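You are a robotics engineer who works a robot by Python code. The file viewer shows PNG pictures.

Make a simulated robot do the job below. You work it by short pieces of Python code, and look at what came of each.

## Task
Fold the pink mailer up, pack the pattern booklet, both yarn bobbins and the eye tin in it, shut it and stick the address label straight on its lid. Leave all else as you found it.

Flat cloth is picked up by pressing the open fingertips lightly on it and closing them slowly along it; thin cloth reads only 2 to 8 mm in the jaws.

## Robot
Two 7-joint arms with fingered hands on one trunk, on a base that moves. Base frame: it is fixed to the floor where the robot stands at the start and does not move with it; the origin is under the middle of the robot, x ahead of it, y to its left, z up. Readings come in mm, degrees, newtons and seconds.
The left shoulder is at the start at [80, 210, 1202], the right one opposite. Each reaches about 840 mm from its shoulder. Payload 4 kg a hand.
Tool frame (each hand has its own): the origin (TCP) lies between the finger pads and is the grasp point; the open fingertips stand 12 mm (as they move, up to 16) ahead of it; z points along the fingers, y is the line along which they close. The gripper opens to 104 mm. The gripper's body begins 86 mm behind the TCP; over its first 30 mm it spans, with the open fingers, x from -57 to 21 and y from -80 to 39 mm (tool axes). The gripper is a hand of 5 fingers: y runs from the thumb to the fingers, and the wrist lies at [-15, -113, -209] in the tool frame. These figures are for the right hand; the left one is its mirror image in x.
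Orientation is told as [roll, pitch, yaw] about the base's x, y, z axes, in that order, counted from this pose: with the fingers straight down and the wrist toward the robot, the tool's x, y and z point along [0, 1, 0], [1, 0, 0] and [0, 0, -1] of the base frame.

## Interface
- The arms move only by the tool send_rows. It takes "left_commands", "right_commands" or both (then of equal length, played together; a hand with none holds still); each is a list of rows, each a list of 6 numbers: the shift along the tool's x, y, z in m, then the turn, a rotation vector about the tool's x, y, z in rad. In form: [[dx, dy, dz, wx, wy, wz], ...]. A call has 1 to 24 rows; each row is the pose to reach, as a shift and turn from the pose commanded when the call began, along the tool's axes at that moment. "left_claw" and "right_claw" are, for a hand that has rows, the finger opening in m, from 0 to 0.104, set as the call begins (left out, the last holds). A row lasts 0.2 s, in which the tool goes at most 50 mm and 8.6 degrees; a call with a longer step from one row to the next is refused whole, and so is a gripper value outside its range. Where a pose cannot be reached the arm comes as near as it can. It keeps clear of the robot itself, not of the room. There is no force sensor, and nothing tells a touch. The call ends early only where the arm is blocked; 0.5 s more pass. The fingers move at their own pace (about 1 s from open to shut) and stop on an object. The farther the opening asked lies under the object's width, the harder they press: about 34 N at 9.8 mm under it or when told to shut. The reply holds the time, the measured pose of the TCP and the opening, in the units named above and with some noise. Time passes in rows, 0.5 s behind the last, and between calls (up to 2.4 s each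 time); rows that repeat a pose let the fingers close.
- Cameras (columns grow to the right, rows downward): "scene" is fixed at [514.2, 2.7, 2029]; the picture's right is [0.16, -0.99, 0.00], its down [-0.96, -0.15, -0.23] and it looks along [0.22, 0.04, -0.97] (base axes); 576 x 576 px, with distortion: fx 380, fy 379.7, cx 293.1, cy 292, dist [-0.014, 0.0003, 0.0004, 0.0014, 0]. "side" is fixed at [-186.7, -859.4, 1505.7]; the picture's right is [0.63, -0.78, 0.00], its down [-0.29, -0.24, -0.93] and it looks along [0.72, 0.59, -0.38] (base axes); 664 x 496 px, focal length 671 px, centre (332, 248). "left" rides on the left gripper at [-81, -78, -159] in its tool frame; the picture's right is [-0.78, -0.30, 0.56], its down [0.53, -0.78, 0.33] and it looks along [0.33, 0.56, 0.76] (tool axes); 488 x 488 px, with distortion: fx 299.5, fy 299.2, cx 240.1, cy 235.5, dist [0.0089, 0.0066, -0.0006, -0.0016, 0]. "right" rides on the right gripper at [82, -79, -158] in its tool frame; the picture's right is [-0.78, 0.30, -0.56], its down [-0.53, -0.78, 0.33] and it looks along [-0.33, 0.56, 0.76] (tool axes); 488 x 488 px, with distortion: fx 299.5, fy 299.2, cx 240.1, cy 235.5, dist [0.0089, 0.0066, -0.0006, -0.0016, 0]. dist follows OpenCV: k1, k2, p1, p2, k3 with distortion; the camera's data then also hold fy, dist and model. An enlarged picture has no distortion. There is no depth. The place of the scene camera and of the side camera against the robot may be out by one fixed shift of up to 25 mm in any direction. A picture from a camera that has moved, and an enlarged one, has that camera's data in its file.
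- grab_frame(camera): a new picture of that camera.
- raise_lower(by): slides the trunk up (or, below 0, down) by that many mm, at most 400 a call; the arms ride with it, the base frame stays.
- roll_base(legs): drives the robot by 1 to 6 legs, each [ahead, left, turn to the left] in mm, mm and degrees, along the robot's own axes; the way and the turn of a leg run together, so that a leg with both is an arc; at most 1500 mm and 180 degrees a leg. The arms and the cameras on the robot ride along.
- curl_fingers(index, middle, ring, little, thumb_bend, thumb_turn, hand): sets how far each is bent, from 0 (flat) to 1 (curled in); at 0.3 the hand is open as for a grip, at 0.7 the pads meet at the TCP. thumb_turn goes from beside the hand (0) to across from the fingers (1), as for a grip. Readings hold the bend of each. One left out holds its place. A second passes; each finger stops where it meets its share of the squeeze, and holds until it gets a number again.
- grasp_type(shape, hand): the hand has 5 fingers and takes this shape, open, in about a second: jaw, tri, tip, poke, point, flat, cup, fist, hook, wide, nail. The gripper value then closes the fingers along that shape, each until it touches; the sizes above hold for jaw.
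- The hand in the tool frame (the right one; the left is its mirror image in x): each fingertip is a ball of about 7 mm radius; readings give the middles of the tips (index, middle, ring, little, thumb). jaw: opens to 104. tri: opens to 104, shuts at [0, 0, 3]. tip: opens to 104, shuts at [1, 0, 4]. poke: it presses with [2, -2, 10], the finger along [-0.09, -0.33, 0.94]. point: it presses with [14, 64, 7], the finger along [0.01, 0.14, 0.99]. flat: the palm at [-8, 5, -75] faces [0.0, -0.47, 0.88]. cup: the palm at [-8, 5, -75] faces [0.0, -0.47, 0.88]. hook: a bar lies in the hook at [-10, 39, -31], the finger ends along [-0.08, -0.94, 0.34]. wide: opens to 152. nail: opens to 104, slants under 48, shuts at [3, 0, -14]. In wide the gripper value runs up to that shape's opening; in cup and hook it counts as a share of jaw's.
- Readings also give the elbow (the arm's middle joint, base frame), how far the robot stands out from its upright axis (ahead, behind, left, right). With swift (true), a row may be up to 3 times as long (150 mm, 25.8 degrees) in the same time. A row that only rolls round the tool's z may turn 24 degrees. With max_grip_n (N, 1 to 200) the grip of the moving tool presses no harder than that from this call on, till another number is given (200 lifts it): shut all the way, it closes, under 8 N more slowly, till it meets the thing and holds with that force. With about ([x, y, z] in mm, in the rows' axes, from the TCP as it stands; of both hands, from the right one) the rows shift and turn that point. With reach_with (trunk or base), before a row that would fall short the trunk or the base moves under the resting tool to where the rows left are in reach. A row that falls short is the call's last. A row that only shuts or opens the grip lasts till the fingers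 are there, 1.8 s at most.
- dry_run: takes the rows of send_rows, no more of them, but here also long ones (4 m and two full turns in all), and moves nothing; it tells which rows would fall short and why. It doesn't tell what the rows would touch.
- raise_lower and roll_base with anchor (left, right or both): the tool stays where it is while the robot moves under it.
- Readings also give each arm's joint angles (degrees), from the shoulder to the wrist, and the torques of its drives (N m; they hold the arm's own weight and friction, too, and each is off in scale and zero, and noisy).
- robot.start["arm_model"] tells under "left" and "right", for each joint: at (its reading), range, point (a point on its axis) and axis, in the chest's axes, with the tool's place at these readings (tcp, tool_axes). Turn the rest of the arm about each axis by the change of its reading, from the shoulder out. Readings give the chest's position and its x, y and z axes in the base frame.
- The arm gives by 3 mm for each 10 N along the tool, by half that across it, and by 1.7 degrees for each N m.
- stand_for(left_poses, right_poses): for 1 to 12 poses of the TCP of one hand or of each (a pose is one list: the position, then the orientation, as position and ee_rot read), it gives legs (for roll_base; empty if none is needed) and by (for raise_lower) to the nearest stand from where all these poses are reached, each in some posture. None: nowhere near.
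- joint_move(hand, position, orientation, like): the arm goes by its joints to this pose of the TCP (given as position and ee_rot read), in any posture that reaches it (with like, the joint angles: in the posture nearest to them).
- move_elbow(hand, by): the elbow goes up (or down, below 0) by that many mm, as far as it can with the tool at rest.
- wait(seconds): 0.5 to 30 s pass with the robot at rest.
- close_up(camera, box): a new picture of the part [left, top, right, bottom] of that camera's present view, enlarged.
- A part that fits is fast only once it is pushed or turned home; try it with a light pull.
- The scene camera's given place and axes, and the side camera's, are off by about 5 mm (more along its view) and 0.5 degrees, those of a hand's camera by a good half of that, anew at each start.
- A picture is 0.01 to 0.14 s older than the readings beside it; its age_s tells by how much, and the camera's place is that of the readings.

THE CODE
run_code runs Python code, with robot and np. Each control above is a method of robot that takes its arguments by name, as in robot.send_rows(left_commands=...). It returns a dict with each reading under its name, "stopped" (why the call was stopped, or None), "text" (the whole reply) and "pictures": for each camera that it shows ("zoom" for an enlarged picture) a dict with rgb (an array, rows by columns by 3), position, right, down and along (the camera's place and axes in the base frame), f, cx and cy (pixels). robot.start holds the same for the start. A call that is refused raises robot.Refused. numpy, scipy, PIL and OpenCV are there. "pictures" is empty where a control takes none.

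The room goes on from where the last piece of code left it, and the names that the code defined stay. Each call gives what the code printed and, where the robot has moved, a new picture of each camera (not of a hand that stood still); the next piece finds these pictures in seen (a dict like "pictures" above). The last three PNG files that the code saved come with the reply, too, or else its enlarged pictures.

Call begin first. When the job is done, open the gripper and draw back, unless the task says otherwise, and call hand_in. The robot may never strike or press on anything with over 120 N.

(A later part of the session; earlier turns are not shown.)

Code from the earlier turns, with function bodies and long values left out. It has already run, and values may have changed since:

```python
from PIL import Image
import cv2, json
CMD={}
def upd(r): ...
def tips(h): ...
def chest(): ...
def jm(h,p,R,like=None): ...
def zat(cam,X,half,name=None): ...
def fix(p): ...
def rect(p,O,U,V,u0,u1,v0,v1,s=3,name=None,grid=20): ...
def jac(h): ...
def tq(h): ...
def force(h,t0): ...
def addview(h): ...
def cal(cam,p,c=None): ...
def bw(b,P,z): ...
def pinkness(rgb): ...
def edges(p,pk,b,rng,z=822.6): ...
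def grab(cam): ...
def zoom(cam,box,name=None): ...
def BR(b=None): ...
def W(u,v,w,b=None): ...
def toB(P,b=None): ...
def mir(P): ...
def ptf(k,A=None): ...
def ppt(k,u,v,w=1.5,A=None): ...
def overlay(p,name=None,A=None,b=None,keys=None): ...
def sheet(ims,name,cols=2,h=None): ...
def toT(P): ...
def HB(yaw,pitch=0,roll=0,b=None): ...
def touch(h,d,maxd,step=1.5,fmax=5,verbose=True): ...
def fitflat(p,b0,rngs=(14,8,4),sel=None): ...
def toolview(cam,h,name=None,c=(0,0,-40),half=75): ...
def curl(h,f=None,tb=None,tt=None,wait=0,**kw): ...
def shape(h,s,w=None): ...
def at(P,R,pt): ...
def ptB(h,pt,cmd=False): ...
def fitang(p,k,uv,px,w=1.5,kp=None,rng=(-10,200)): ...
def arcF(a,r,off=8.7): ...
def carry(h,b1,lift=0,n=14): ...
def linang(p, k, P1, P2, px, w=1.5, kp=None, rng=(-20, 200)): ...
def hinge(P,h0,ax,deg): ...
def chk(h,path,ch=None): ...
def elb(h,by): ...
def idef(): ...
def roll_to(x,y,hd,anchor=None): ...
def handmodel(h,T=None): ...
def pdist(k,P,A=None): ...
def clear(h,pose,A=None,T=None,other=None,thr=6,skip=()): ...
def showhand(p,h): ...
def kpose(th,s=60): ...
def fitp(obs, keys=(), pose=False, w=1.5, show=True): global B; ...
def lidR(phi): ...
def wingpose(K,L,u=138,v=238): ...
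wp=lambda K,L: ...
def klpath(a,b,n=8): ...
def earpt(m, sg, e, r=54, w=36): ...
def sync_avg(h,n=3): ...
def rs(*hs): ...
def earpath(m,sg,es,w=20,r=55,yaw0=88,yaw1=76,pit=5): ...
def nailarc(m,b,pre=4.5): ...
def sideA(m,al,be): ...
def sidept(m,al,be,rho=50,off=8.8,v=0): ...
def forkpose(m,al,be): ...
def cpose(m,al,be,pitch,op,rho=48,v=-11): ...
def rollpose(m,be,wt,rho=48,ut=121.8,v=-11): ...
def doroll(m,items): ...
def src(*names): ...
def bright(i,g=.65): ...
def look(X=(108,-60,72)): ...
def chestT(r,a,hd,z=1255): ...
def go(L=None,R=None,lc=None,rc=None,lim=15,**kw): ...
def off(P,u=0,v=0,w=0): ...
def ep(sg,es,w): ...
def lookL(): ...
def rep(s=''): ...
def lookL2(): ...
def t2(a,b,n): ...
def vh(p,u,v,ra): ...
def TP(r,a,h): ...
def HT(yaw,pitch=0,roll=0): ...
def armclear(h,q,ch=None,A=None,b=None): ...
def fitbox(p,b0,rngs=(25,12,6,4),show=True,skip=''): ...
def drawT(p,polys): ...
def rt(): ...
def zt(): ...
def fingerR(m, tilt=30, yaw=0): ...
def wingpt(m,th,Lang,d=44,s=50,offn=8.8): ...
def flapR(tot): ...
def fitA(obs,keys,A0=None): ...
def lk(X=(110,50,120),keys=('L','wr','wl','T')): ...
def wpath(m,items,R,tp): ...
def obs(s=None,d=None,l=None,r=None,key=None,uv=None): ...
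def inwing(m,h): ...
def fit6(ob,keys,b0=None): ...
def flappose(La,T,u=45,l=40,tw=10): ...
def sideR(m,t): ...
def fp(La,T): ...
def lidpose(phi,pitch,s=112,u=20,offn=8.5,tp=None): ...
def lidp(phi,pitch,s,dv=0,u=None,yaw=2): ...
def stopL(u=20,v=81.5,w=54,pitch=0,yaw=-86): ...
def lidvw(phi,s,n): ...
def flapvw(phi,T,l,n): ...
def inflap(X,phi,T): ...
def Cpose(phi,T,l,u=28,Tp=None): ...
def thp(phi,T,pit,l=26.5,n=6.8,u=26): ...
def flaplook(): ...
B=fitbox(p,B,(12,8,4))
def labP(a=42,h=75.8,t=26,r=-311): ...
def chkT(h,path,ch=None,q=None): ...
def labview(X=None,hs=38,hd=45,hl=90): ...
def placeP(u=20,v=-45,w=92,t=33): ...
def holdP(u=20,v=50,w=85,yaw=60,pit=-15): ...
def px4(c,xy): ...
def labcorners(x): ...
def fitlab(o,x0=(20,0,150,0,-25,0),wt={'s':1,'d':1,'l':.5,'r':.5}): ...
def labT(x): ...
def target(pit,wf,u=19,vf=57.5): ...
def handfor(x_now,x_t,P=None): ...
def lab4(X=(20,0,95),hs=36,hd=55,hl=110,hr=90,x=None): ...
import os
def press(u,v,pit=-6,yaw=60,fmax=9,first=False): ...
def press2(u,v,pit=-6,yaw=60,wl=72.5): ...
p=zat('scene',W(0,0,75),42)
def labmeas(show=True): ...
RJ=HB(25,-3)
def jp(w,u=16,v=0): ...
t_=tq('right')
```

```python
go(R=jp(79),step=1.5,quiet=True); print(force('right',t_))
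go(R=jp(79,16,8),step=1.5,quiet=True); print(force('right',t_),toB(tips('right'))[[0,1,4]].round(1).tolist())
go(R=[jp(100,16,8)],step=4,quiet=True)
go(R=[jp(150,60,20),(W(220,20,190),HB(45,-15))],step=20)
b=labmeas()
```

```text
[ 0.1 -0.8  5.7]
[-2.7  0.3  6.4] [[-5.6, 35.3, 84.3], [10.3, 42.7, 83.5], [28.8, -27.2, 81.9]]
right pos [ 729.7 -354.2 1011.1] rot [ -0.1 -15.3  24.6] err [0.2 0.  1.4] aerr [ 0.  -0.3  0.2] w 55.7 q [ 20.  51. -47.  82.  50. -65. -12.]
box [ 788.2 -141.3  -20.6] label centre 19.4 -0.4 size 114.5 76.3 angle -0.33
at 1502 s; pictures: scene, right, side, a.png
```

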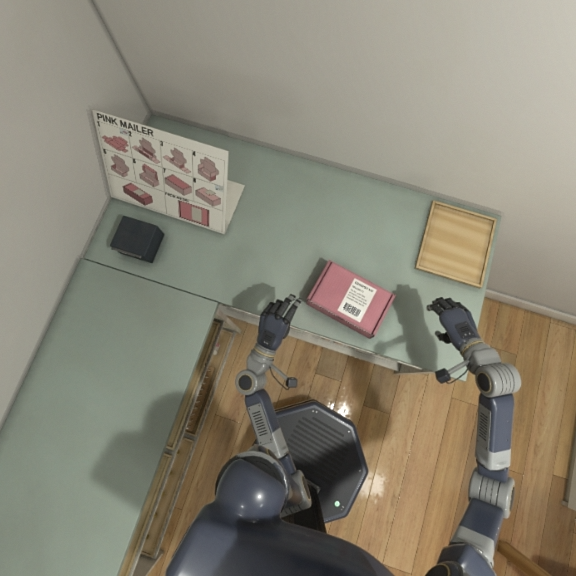

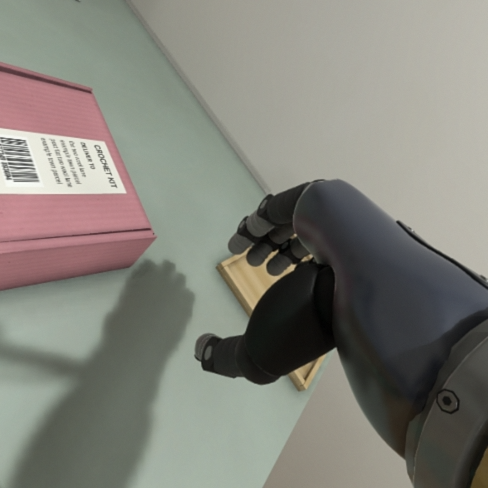

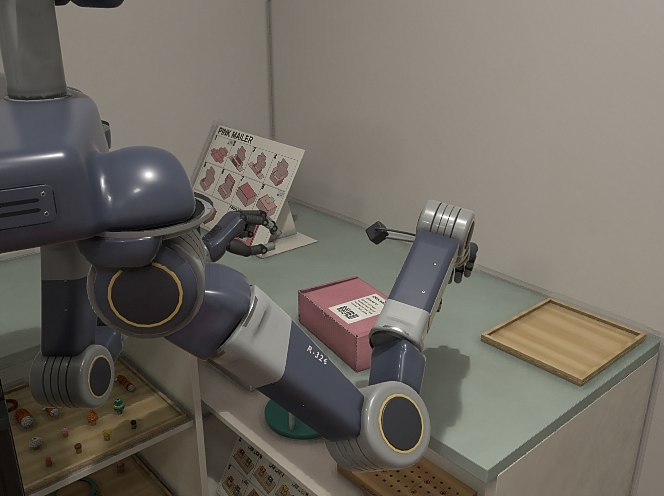

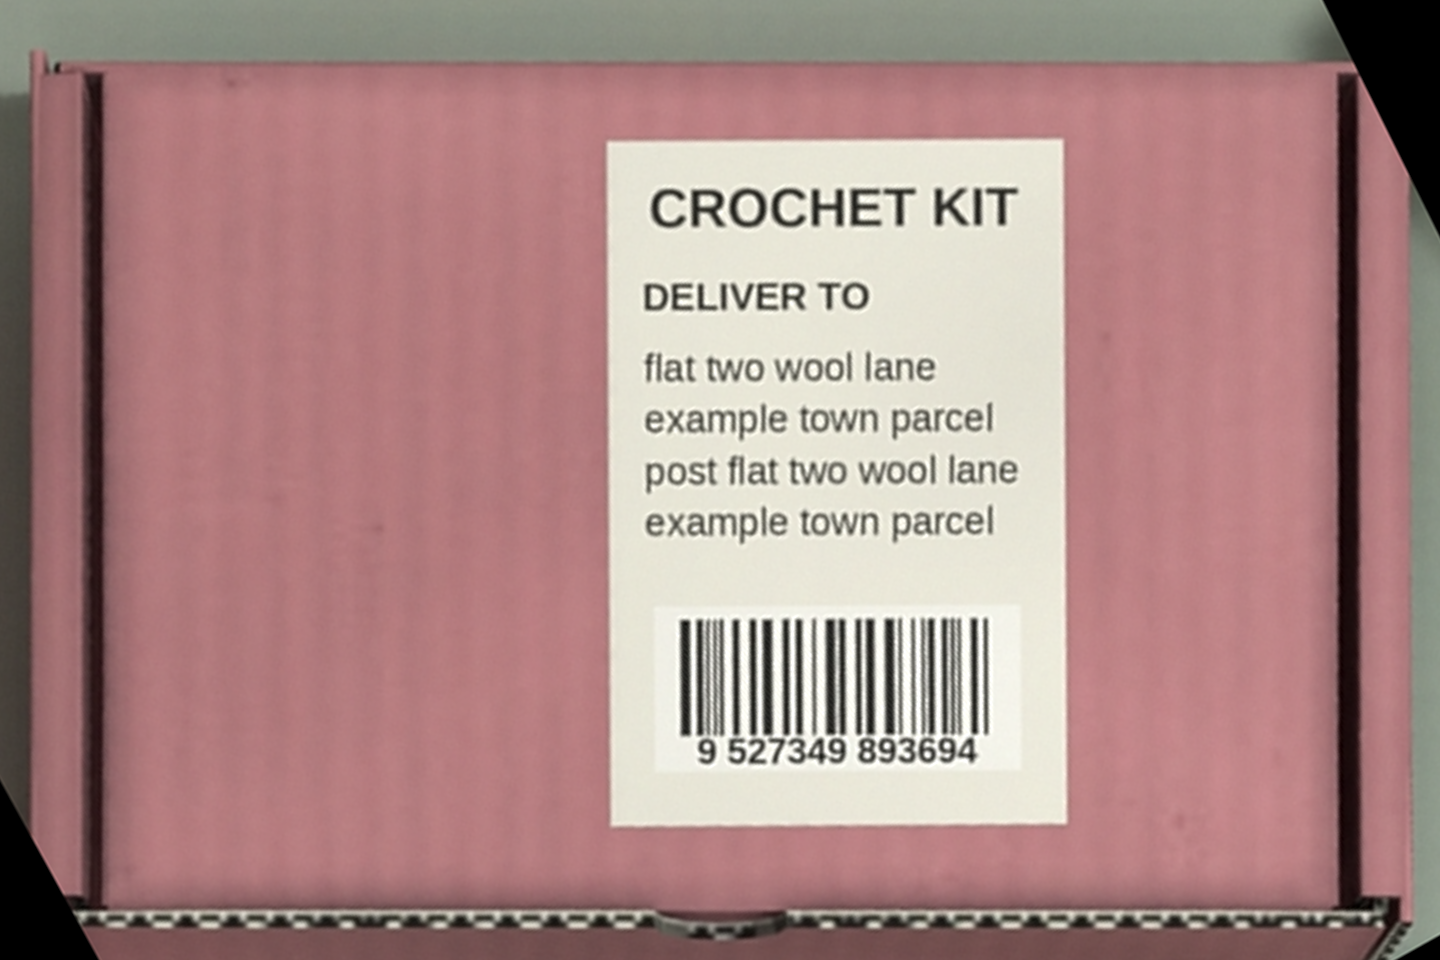

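```python
shape('right','point')
def hp(u,v,w): return holdP(u,v,w,75,-30)
print(clear('right',hp(20,0,76),thr=6)); chkT('right',[hp(20,0,110),hp(20,0,76)])
go(R=[hp(80,10,140),hp(18,-5,100)],step=20,quiet=True); go(R=hp(18,-5,87),step=4,quiet=True); t_=tq('right')
go(R=hp(18,-5,74),step=2.5,quiet=True); print(force('right',t_),toB(tips('right'))[[0,4]].round(1).tolist())
go(R=hp(20.5,5,74),step=1.5,quiet=True); print(force('right',t_),toB(tips('right'))[[0,4]].round(1).tolist())
pz=zat('left',W(20,0,85),70); Image.fromarray(pz['rgb']).save('b.png')
go(R=hp(20.5,5,100),step=4,quiet=True)
go(R=holdP(200,70,170,60,-15),step=20)
b=labmeas()
```

```text
right point [[14.1, 61.0, 0.0], [-10.5, -7.4, -56.2], [-25.2, -9.9, -62.4], [-37.2, -9.7, -66.9], [18.2, 31.4, -27.0]]
L:idx -5
right [ -2.  45. -34.  49.  85. -52. -72.] e 0.0 mg 47 elbow [ 743. -255.  194.] wr [660.  34. 204.]
right [-11.  42. -15.  43.  76. -55. -81.] e 0.0 mg 41 elbow [ 707. -263.  182.] wr [660.  34. 170.]
[-2.  -0.7 11.1] [[19.6, -6.1, 83.3], [56.2, -19.5, 94.7]]
[-3.7  2.6 12.7] [[19.2, 4.0, 83.8], [55.5, -8.8, 93.7]]
right pos [ 746.4 -401.7  975.2] rot [  0.1 -14.9  39.5] err [-0.3  0.6  0.5] aerr [0.  0.1 0.2] w 95.9 q [ 22.  57. -47.  62.  74. -64. -44.]
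box [ 789.3 -143.3  -20.1] label centre 19.4 5.9 size 114.5 76.3 angle -0.32
at 1517 s; pictures: scene, right, side, b.png, a.png
```

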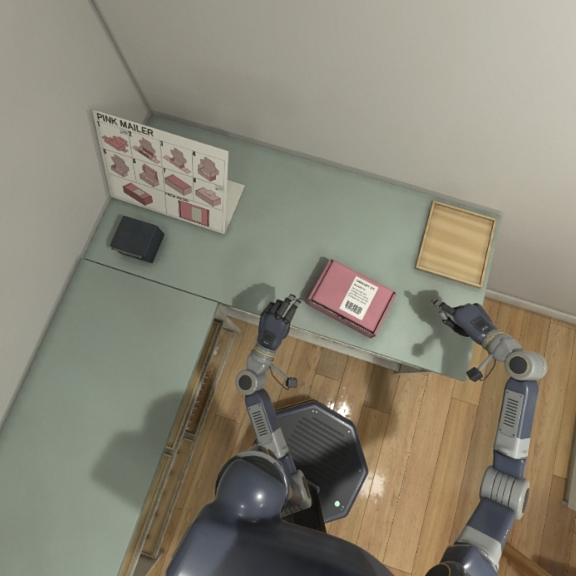

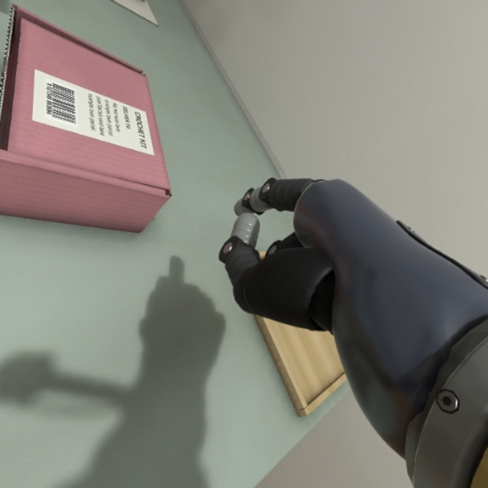

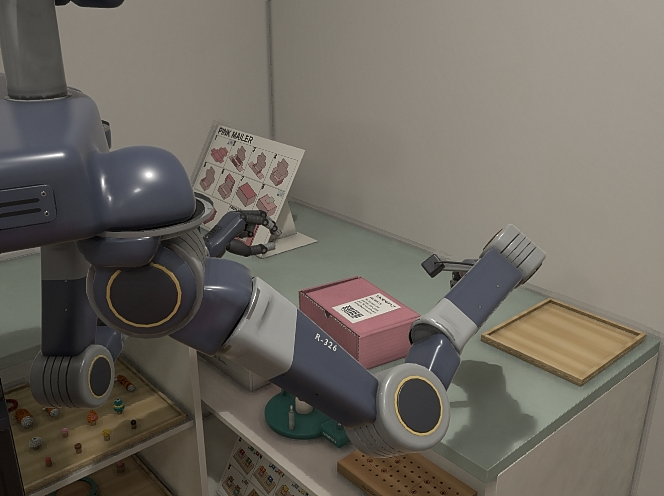

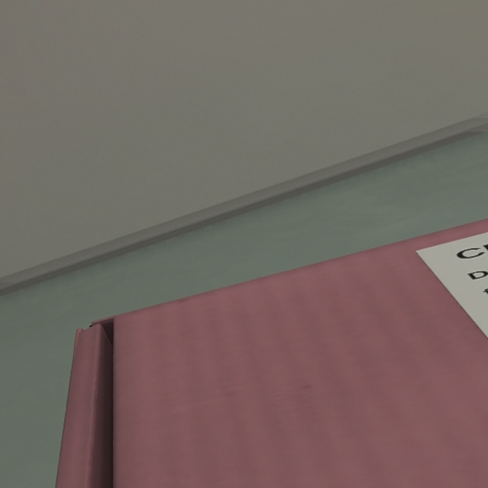

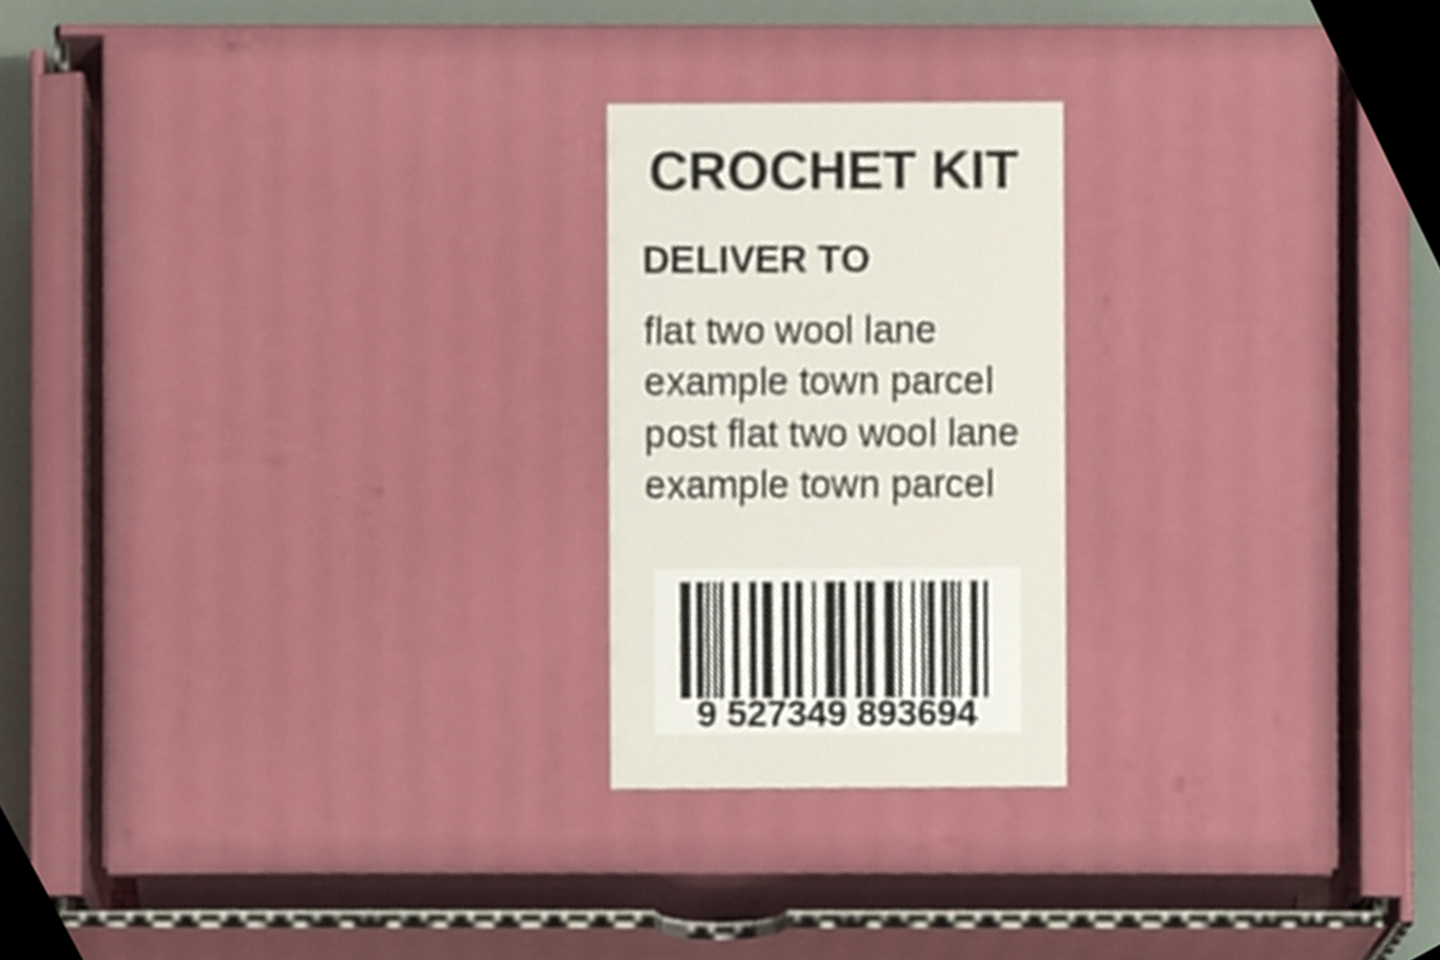

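```python
B=b.copy()
go(R=[hp(80,10,140),hp(18,10,100)],step=20,quiet=True); go(R=hp(18,10,87),step=4,quiet=True); t_=tq('right')
go(R=hp(18,10,74),step=2.5,quiet=True); print(force('right',t_),toB(tips('right'))[[0]].round(1).tolist())
go(R=hp(18,0,74),step=1.5,quiet=True); print(force('right',t_),toB(tips('right'))[[0]].round(1).tolist())
go(R=hp(18,0,100),step=4,quiet=True)
go(R=holdP(200,70,170,60,-15),step=20)
b=labmeas()
```

```text
[-3.9 -1.7 12.5] [[20.1, 9.9, 82.6]]
[ 5.9  0.7 12.4] [[19.0, 2.7, 85.1]]
right pos [ 749.3 -403.7  975.8] rot [  0.  -15.   40.1] err [-0.8  1.   1.1] aerr [0.  0.  0.2] w 95.9 q [ 21.  57. -46.  60.  74. -65. -46.]
box [ 789.2 -143.3  -20.1] label centre 19.4 -0.4 size 114.5 76.3 angle -0.3
at 1529 s; pictures: scene, right, side, a.png
```

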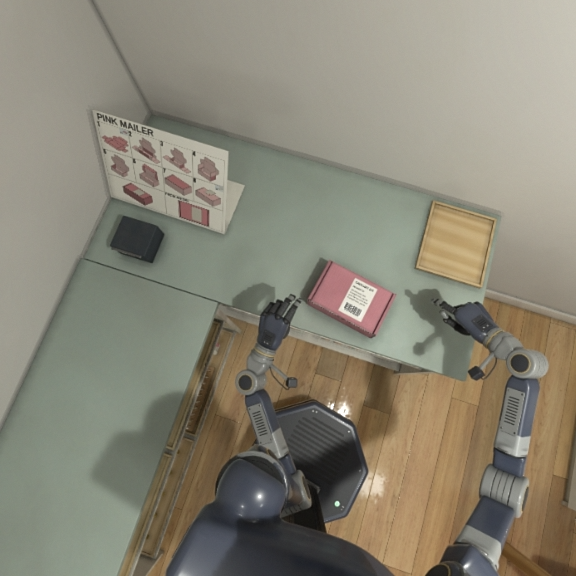

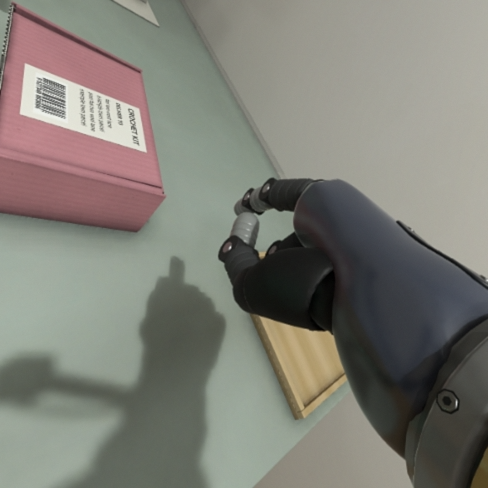

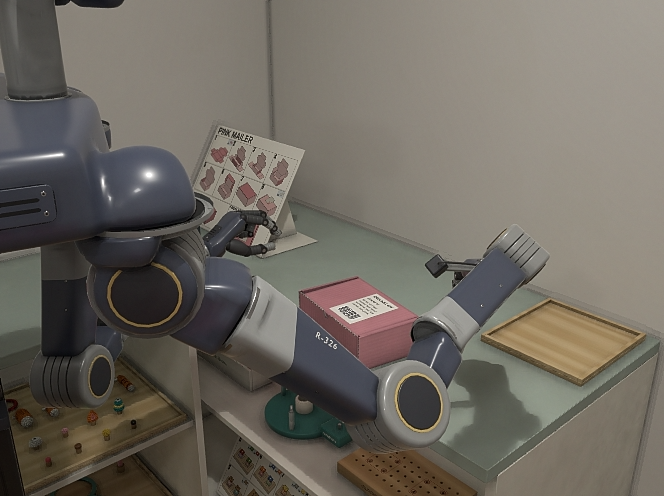

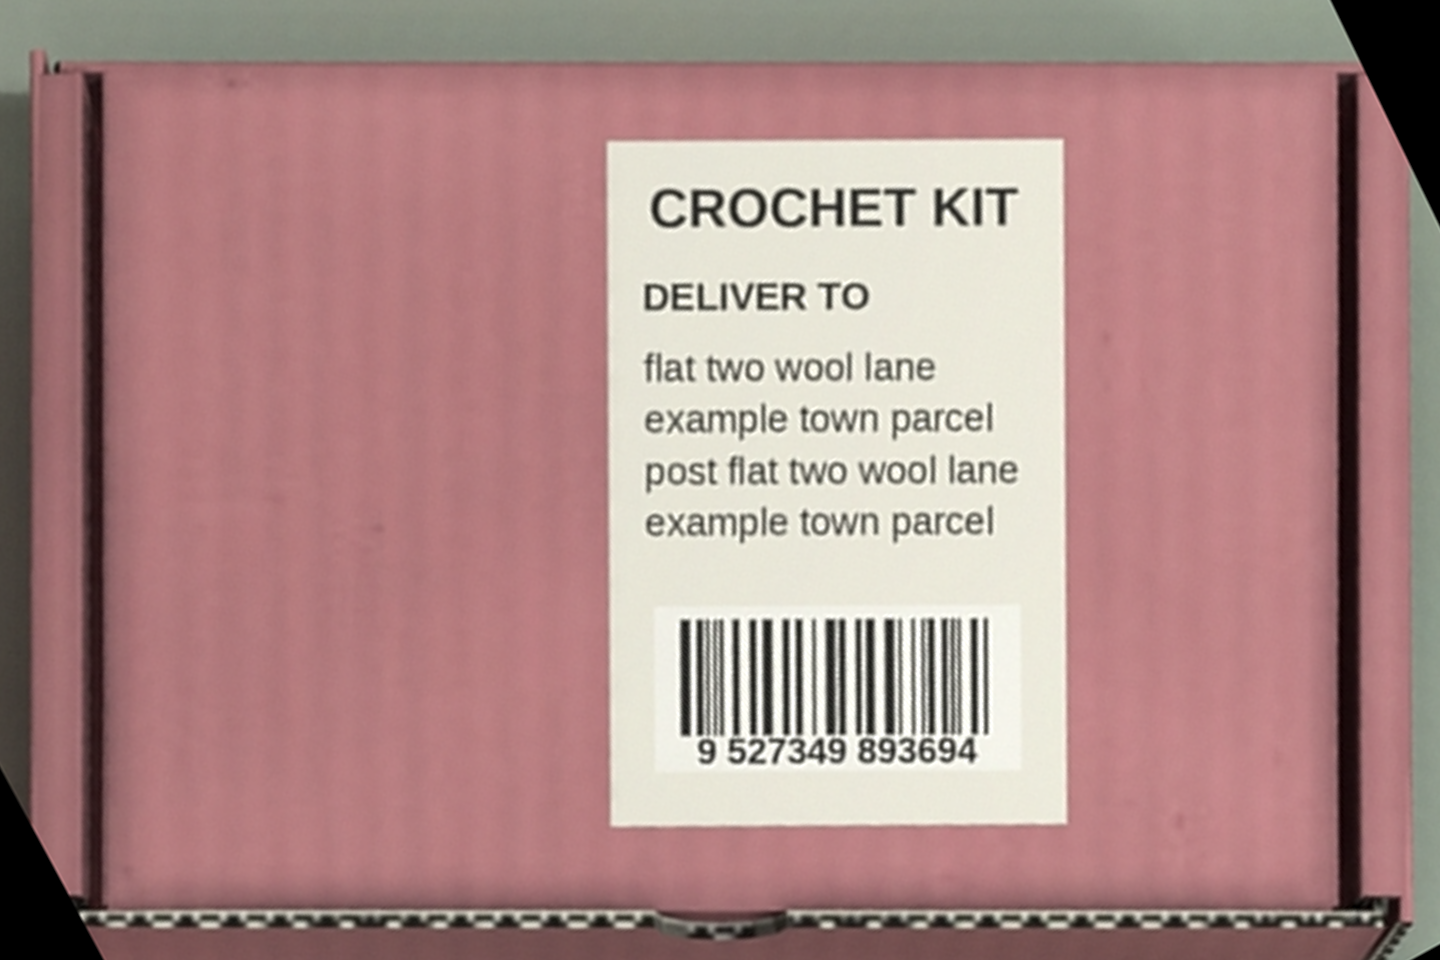

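```python
B=b.copy()
upd(robot.grasp_type(shape='jaw',hand='right')); upd(robot.grasp_type(shape='jaw',hand='left'))
go(L=(W(-230,-130,260),HB(0,-45)),R=(W(380,-60,260),HB(25,-25)),lc=90,rc=90,step=25,max_grip_n=200)
upd(robot.wait(seconds=5))
s0=robot.start['pictures']['scene']['rgb']; s1=grab('scene')['rgb']; d0=robot.start['pictures']['side']['rgb']; d1=grab('side')['rgb']
sheet([s0,s1],'a.png',2,800); sheet([d0,d1],'b.png',2,600)
sheet([zat('scene',W(0,0,60),50)['rgb'],zat('side',W(0,0,45),75)['rgb'],zat('left',W(0,0,45),120)['rgb'],zat('right',W(0,0,45),120)['rgb']],'c.png',2,600)
```

```text
left pos [ 746.6  118.1 1079.6] rot [ -0.2 -45.  -19.8] err [ 0.4  0.8 -0.1] aerr [-0.1  0.   0.2] w 90.5 q [ 67.  14. -10. 116.  63. -70. -42.]
right pos [ 601.3 -478.8 1079.9] rot [  0.  -25.    4.7] err [-1.   0.7  0.2] aerr [ 0.  -0.  -0.2] w 92.3 q [ 51.  39. -47. 115.  46. -74.  -3.]
at 1538 s; pictures: scene, right, left, side, a.png, b.png, c.png
```

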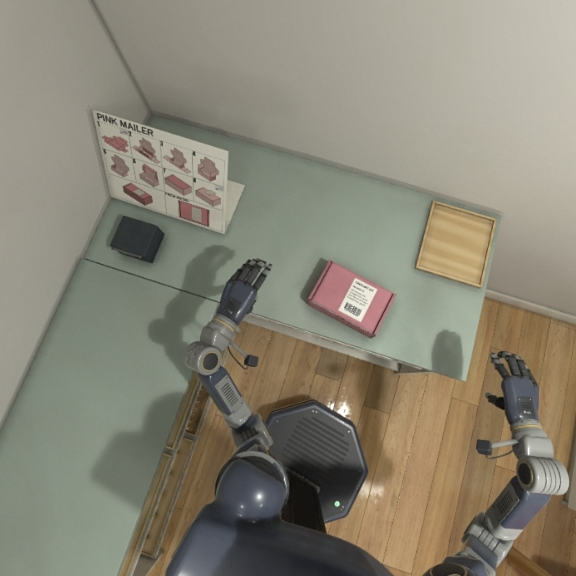

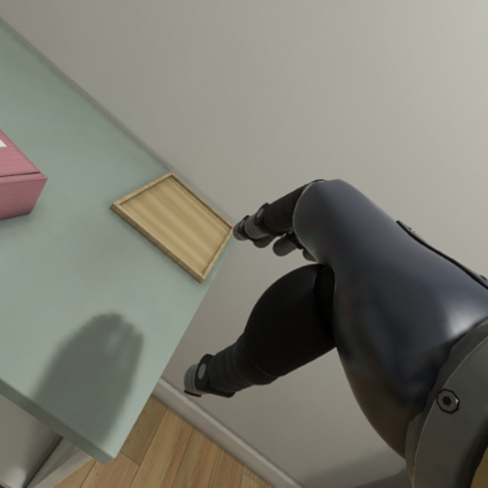

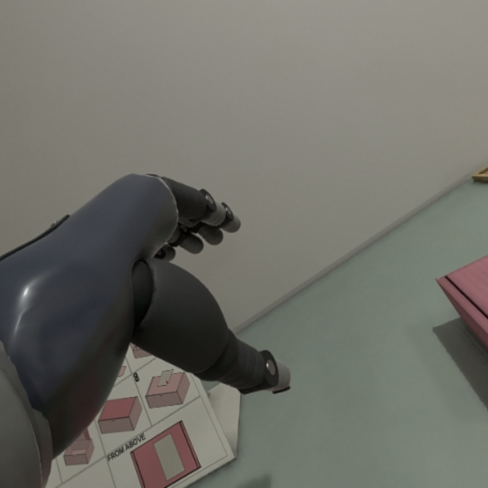

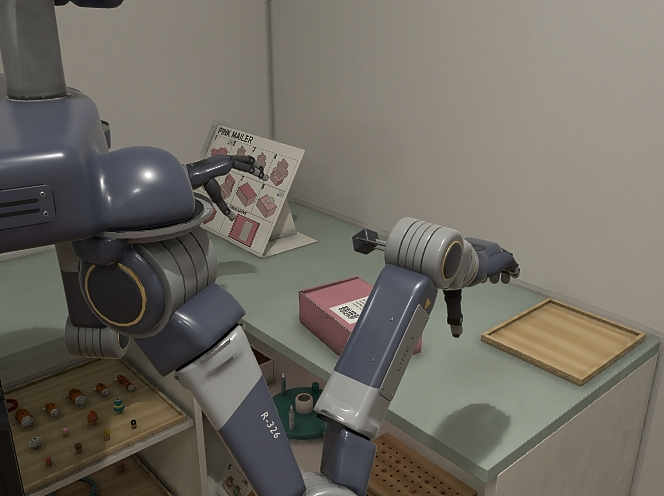

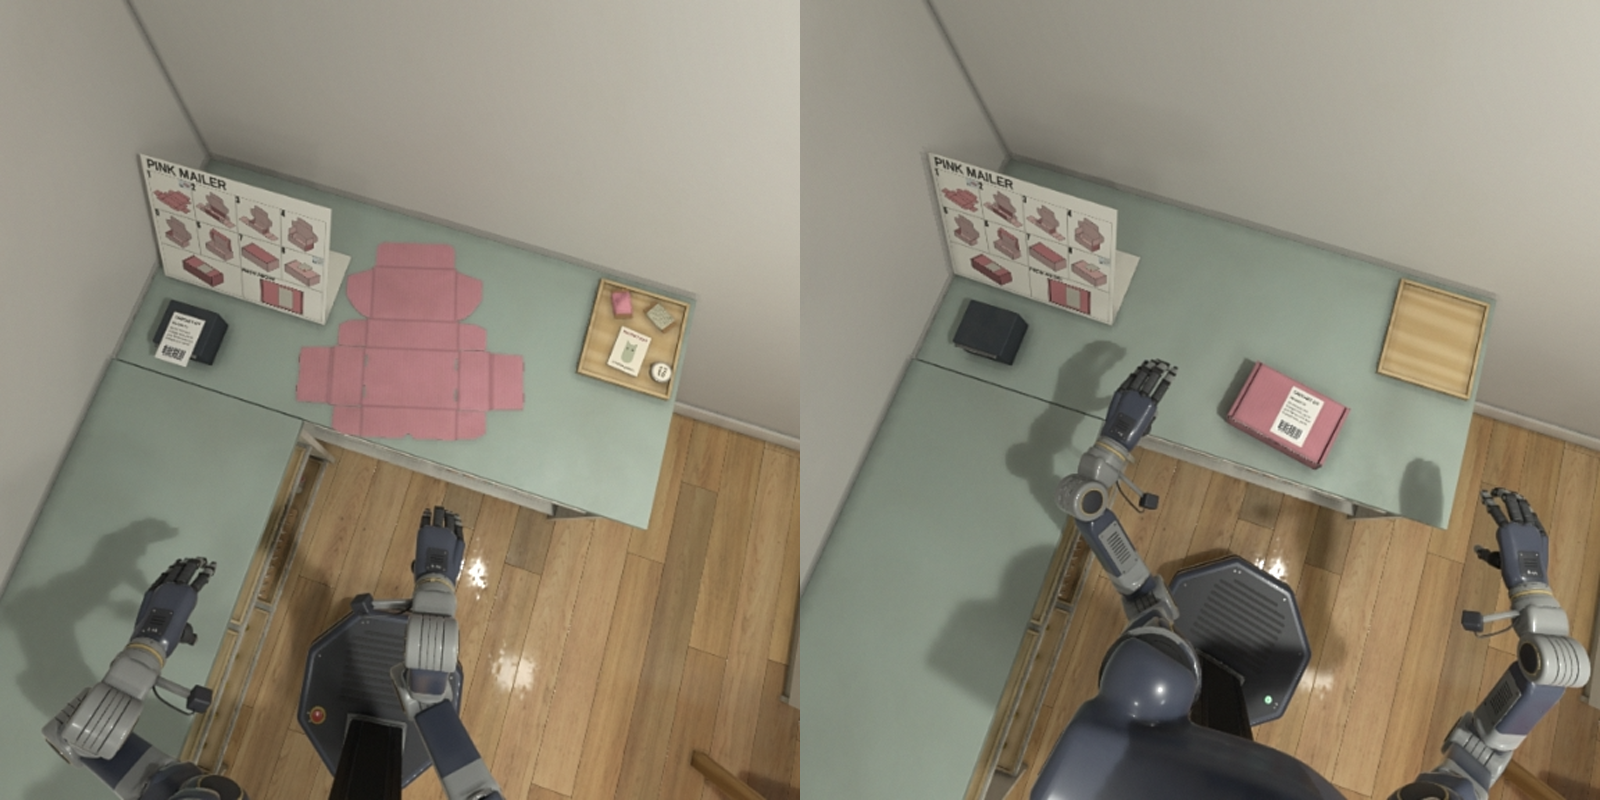

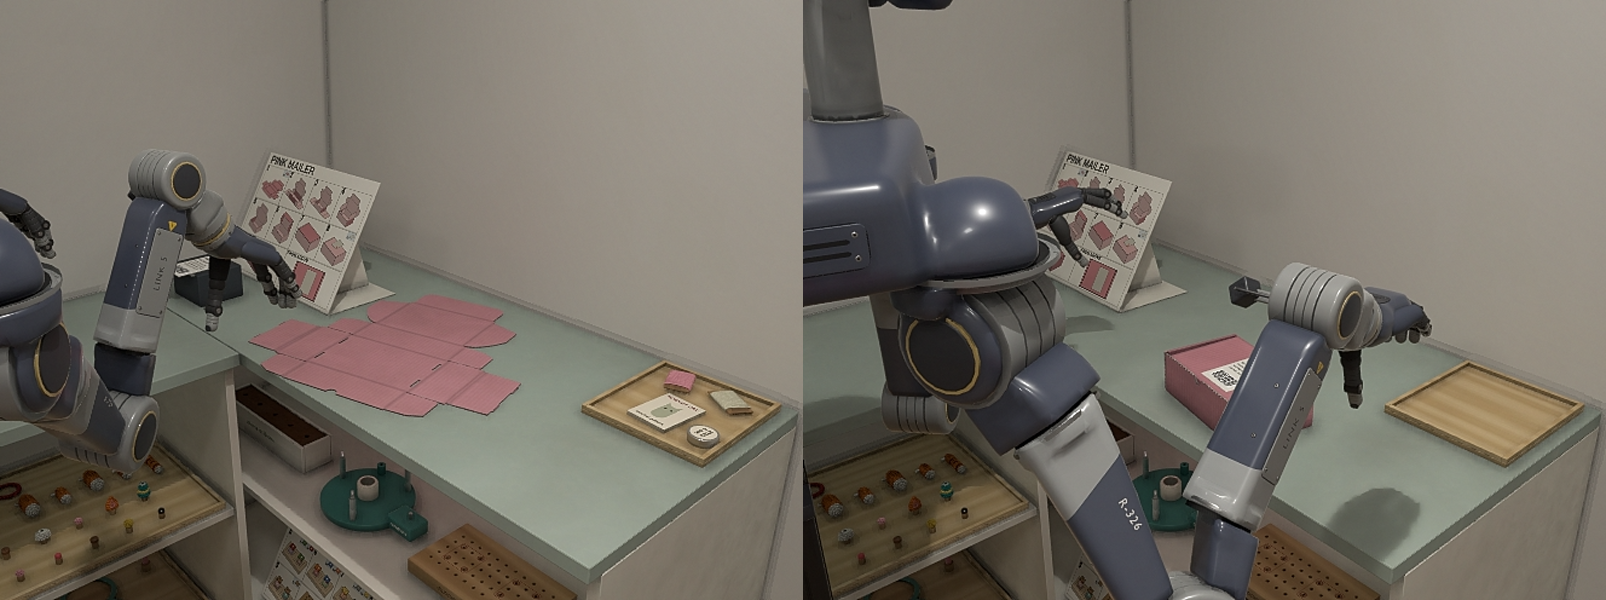

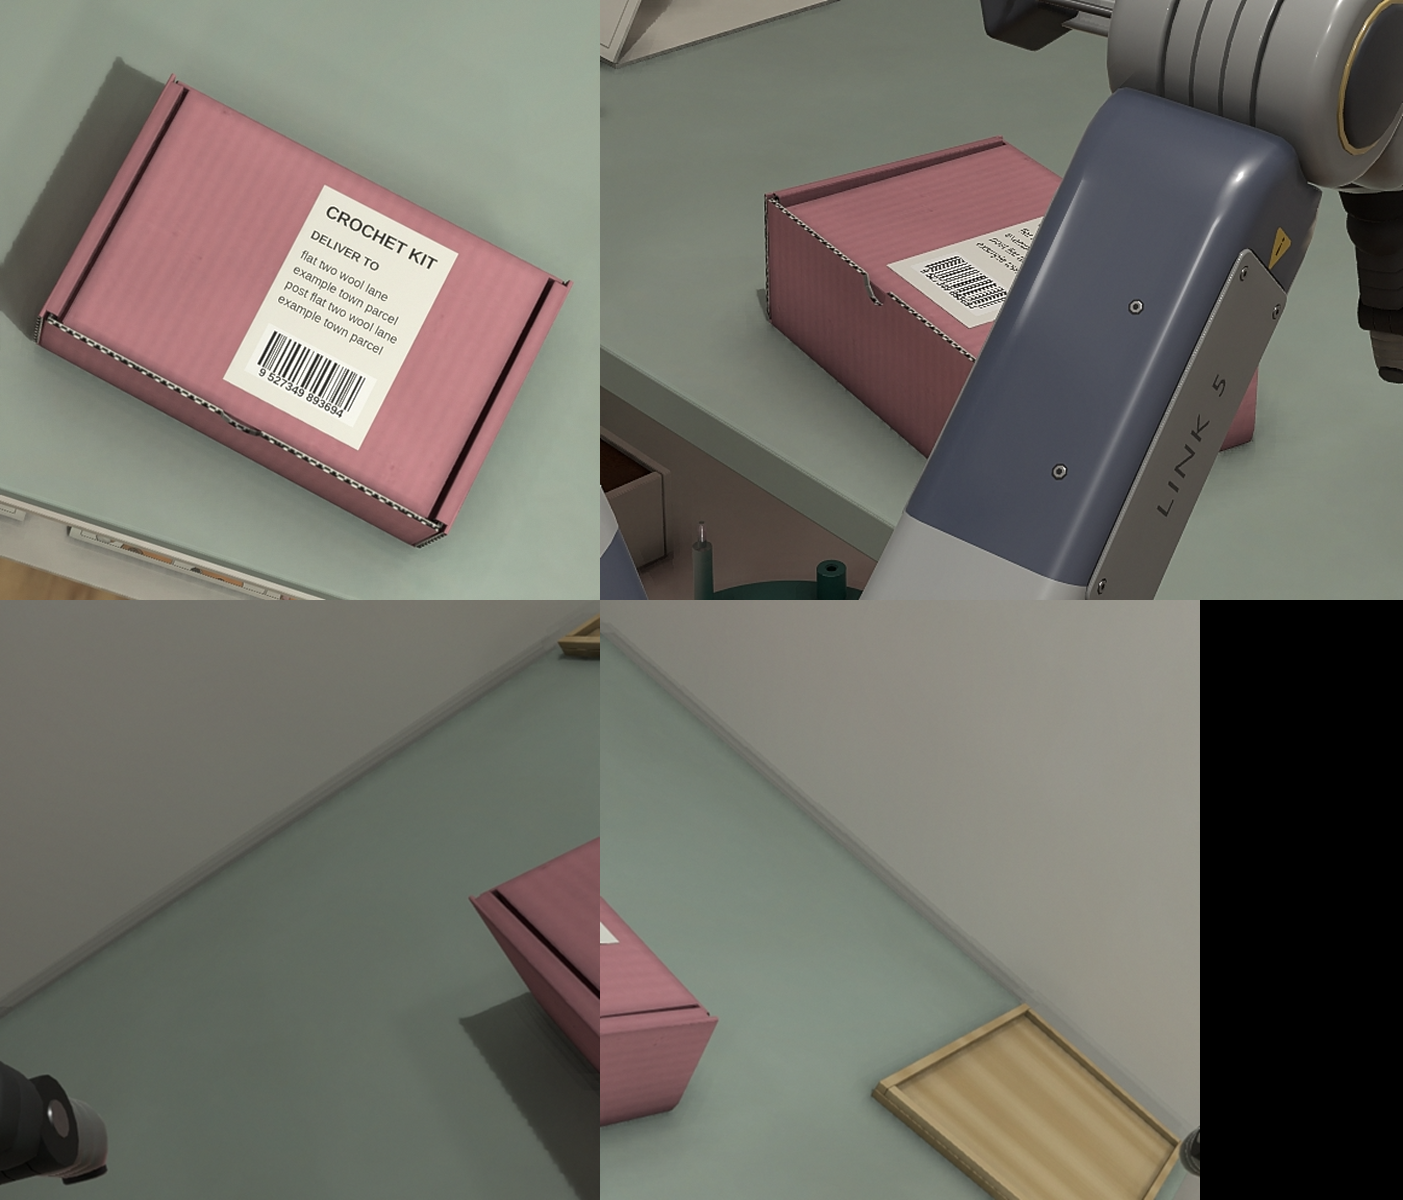

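Request:
hand_in()

```text
Handed in.
```

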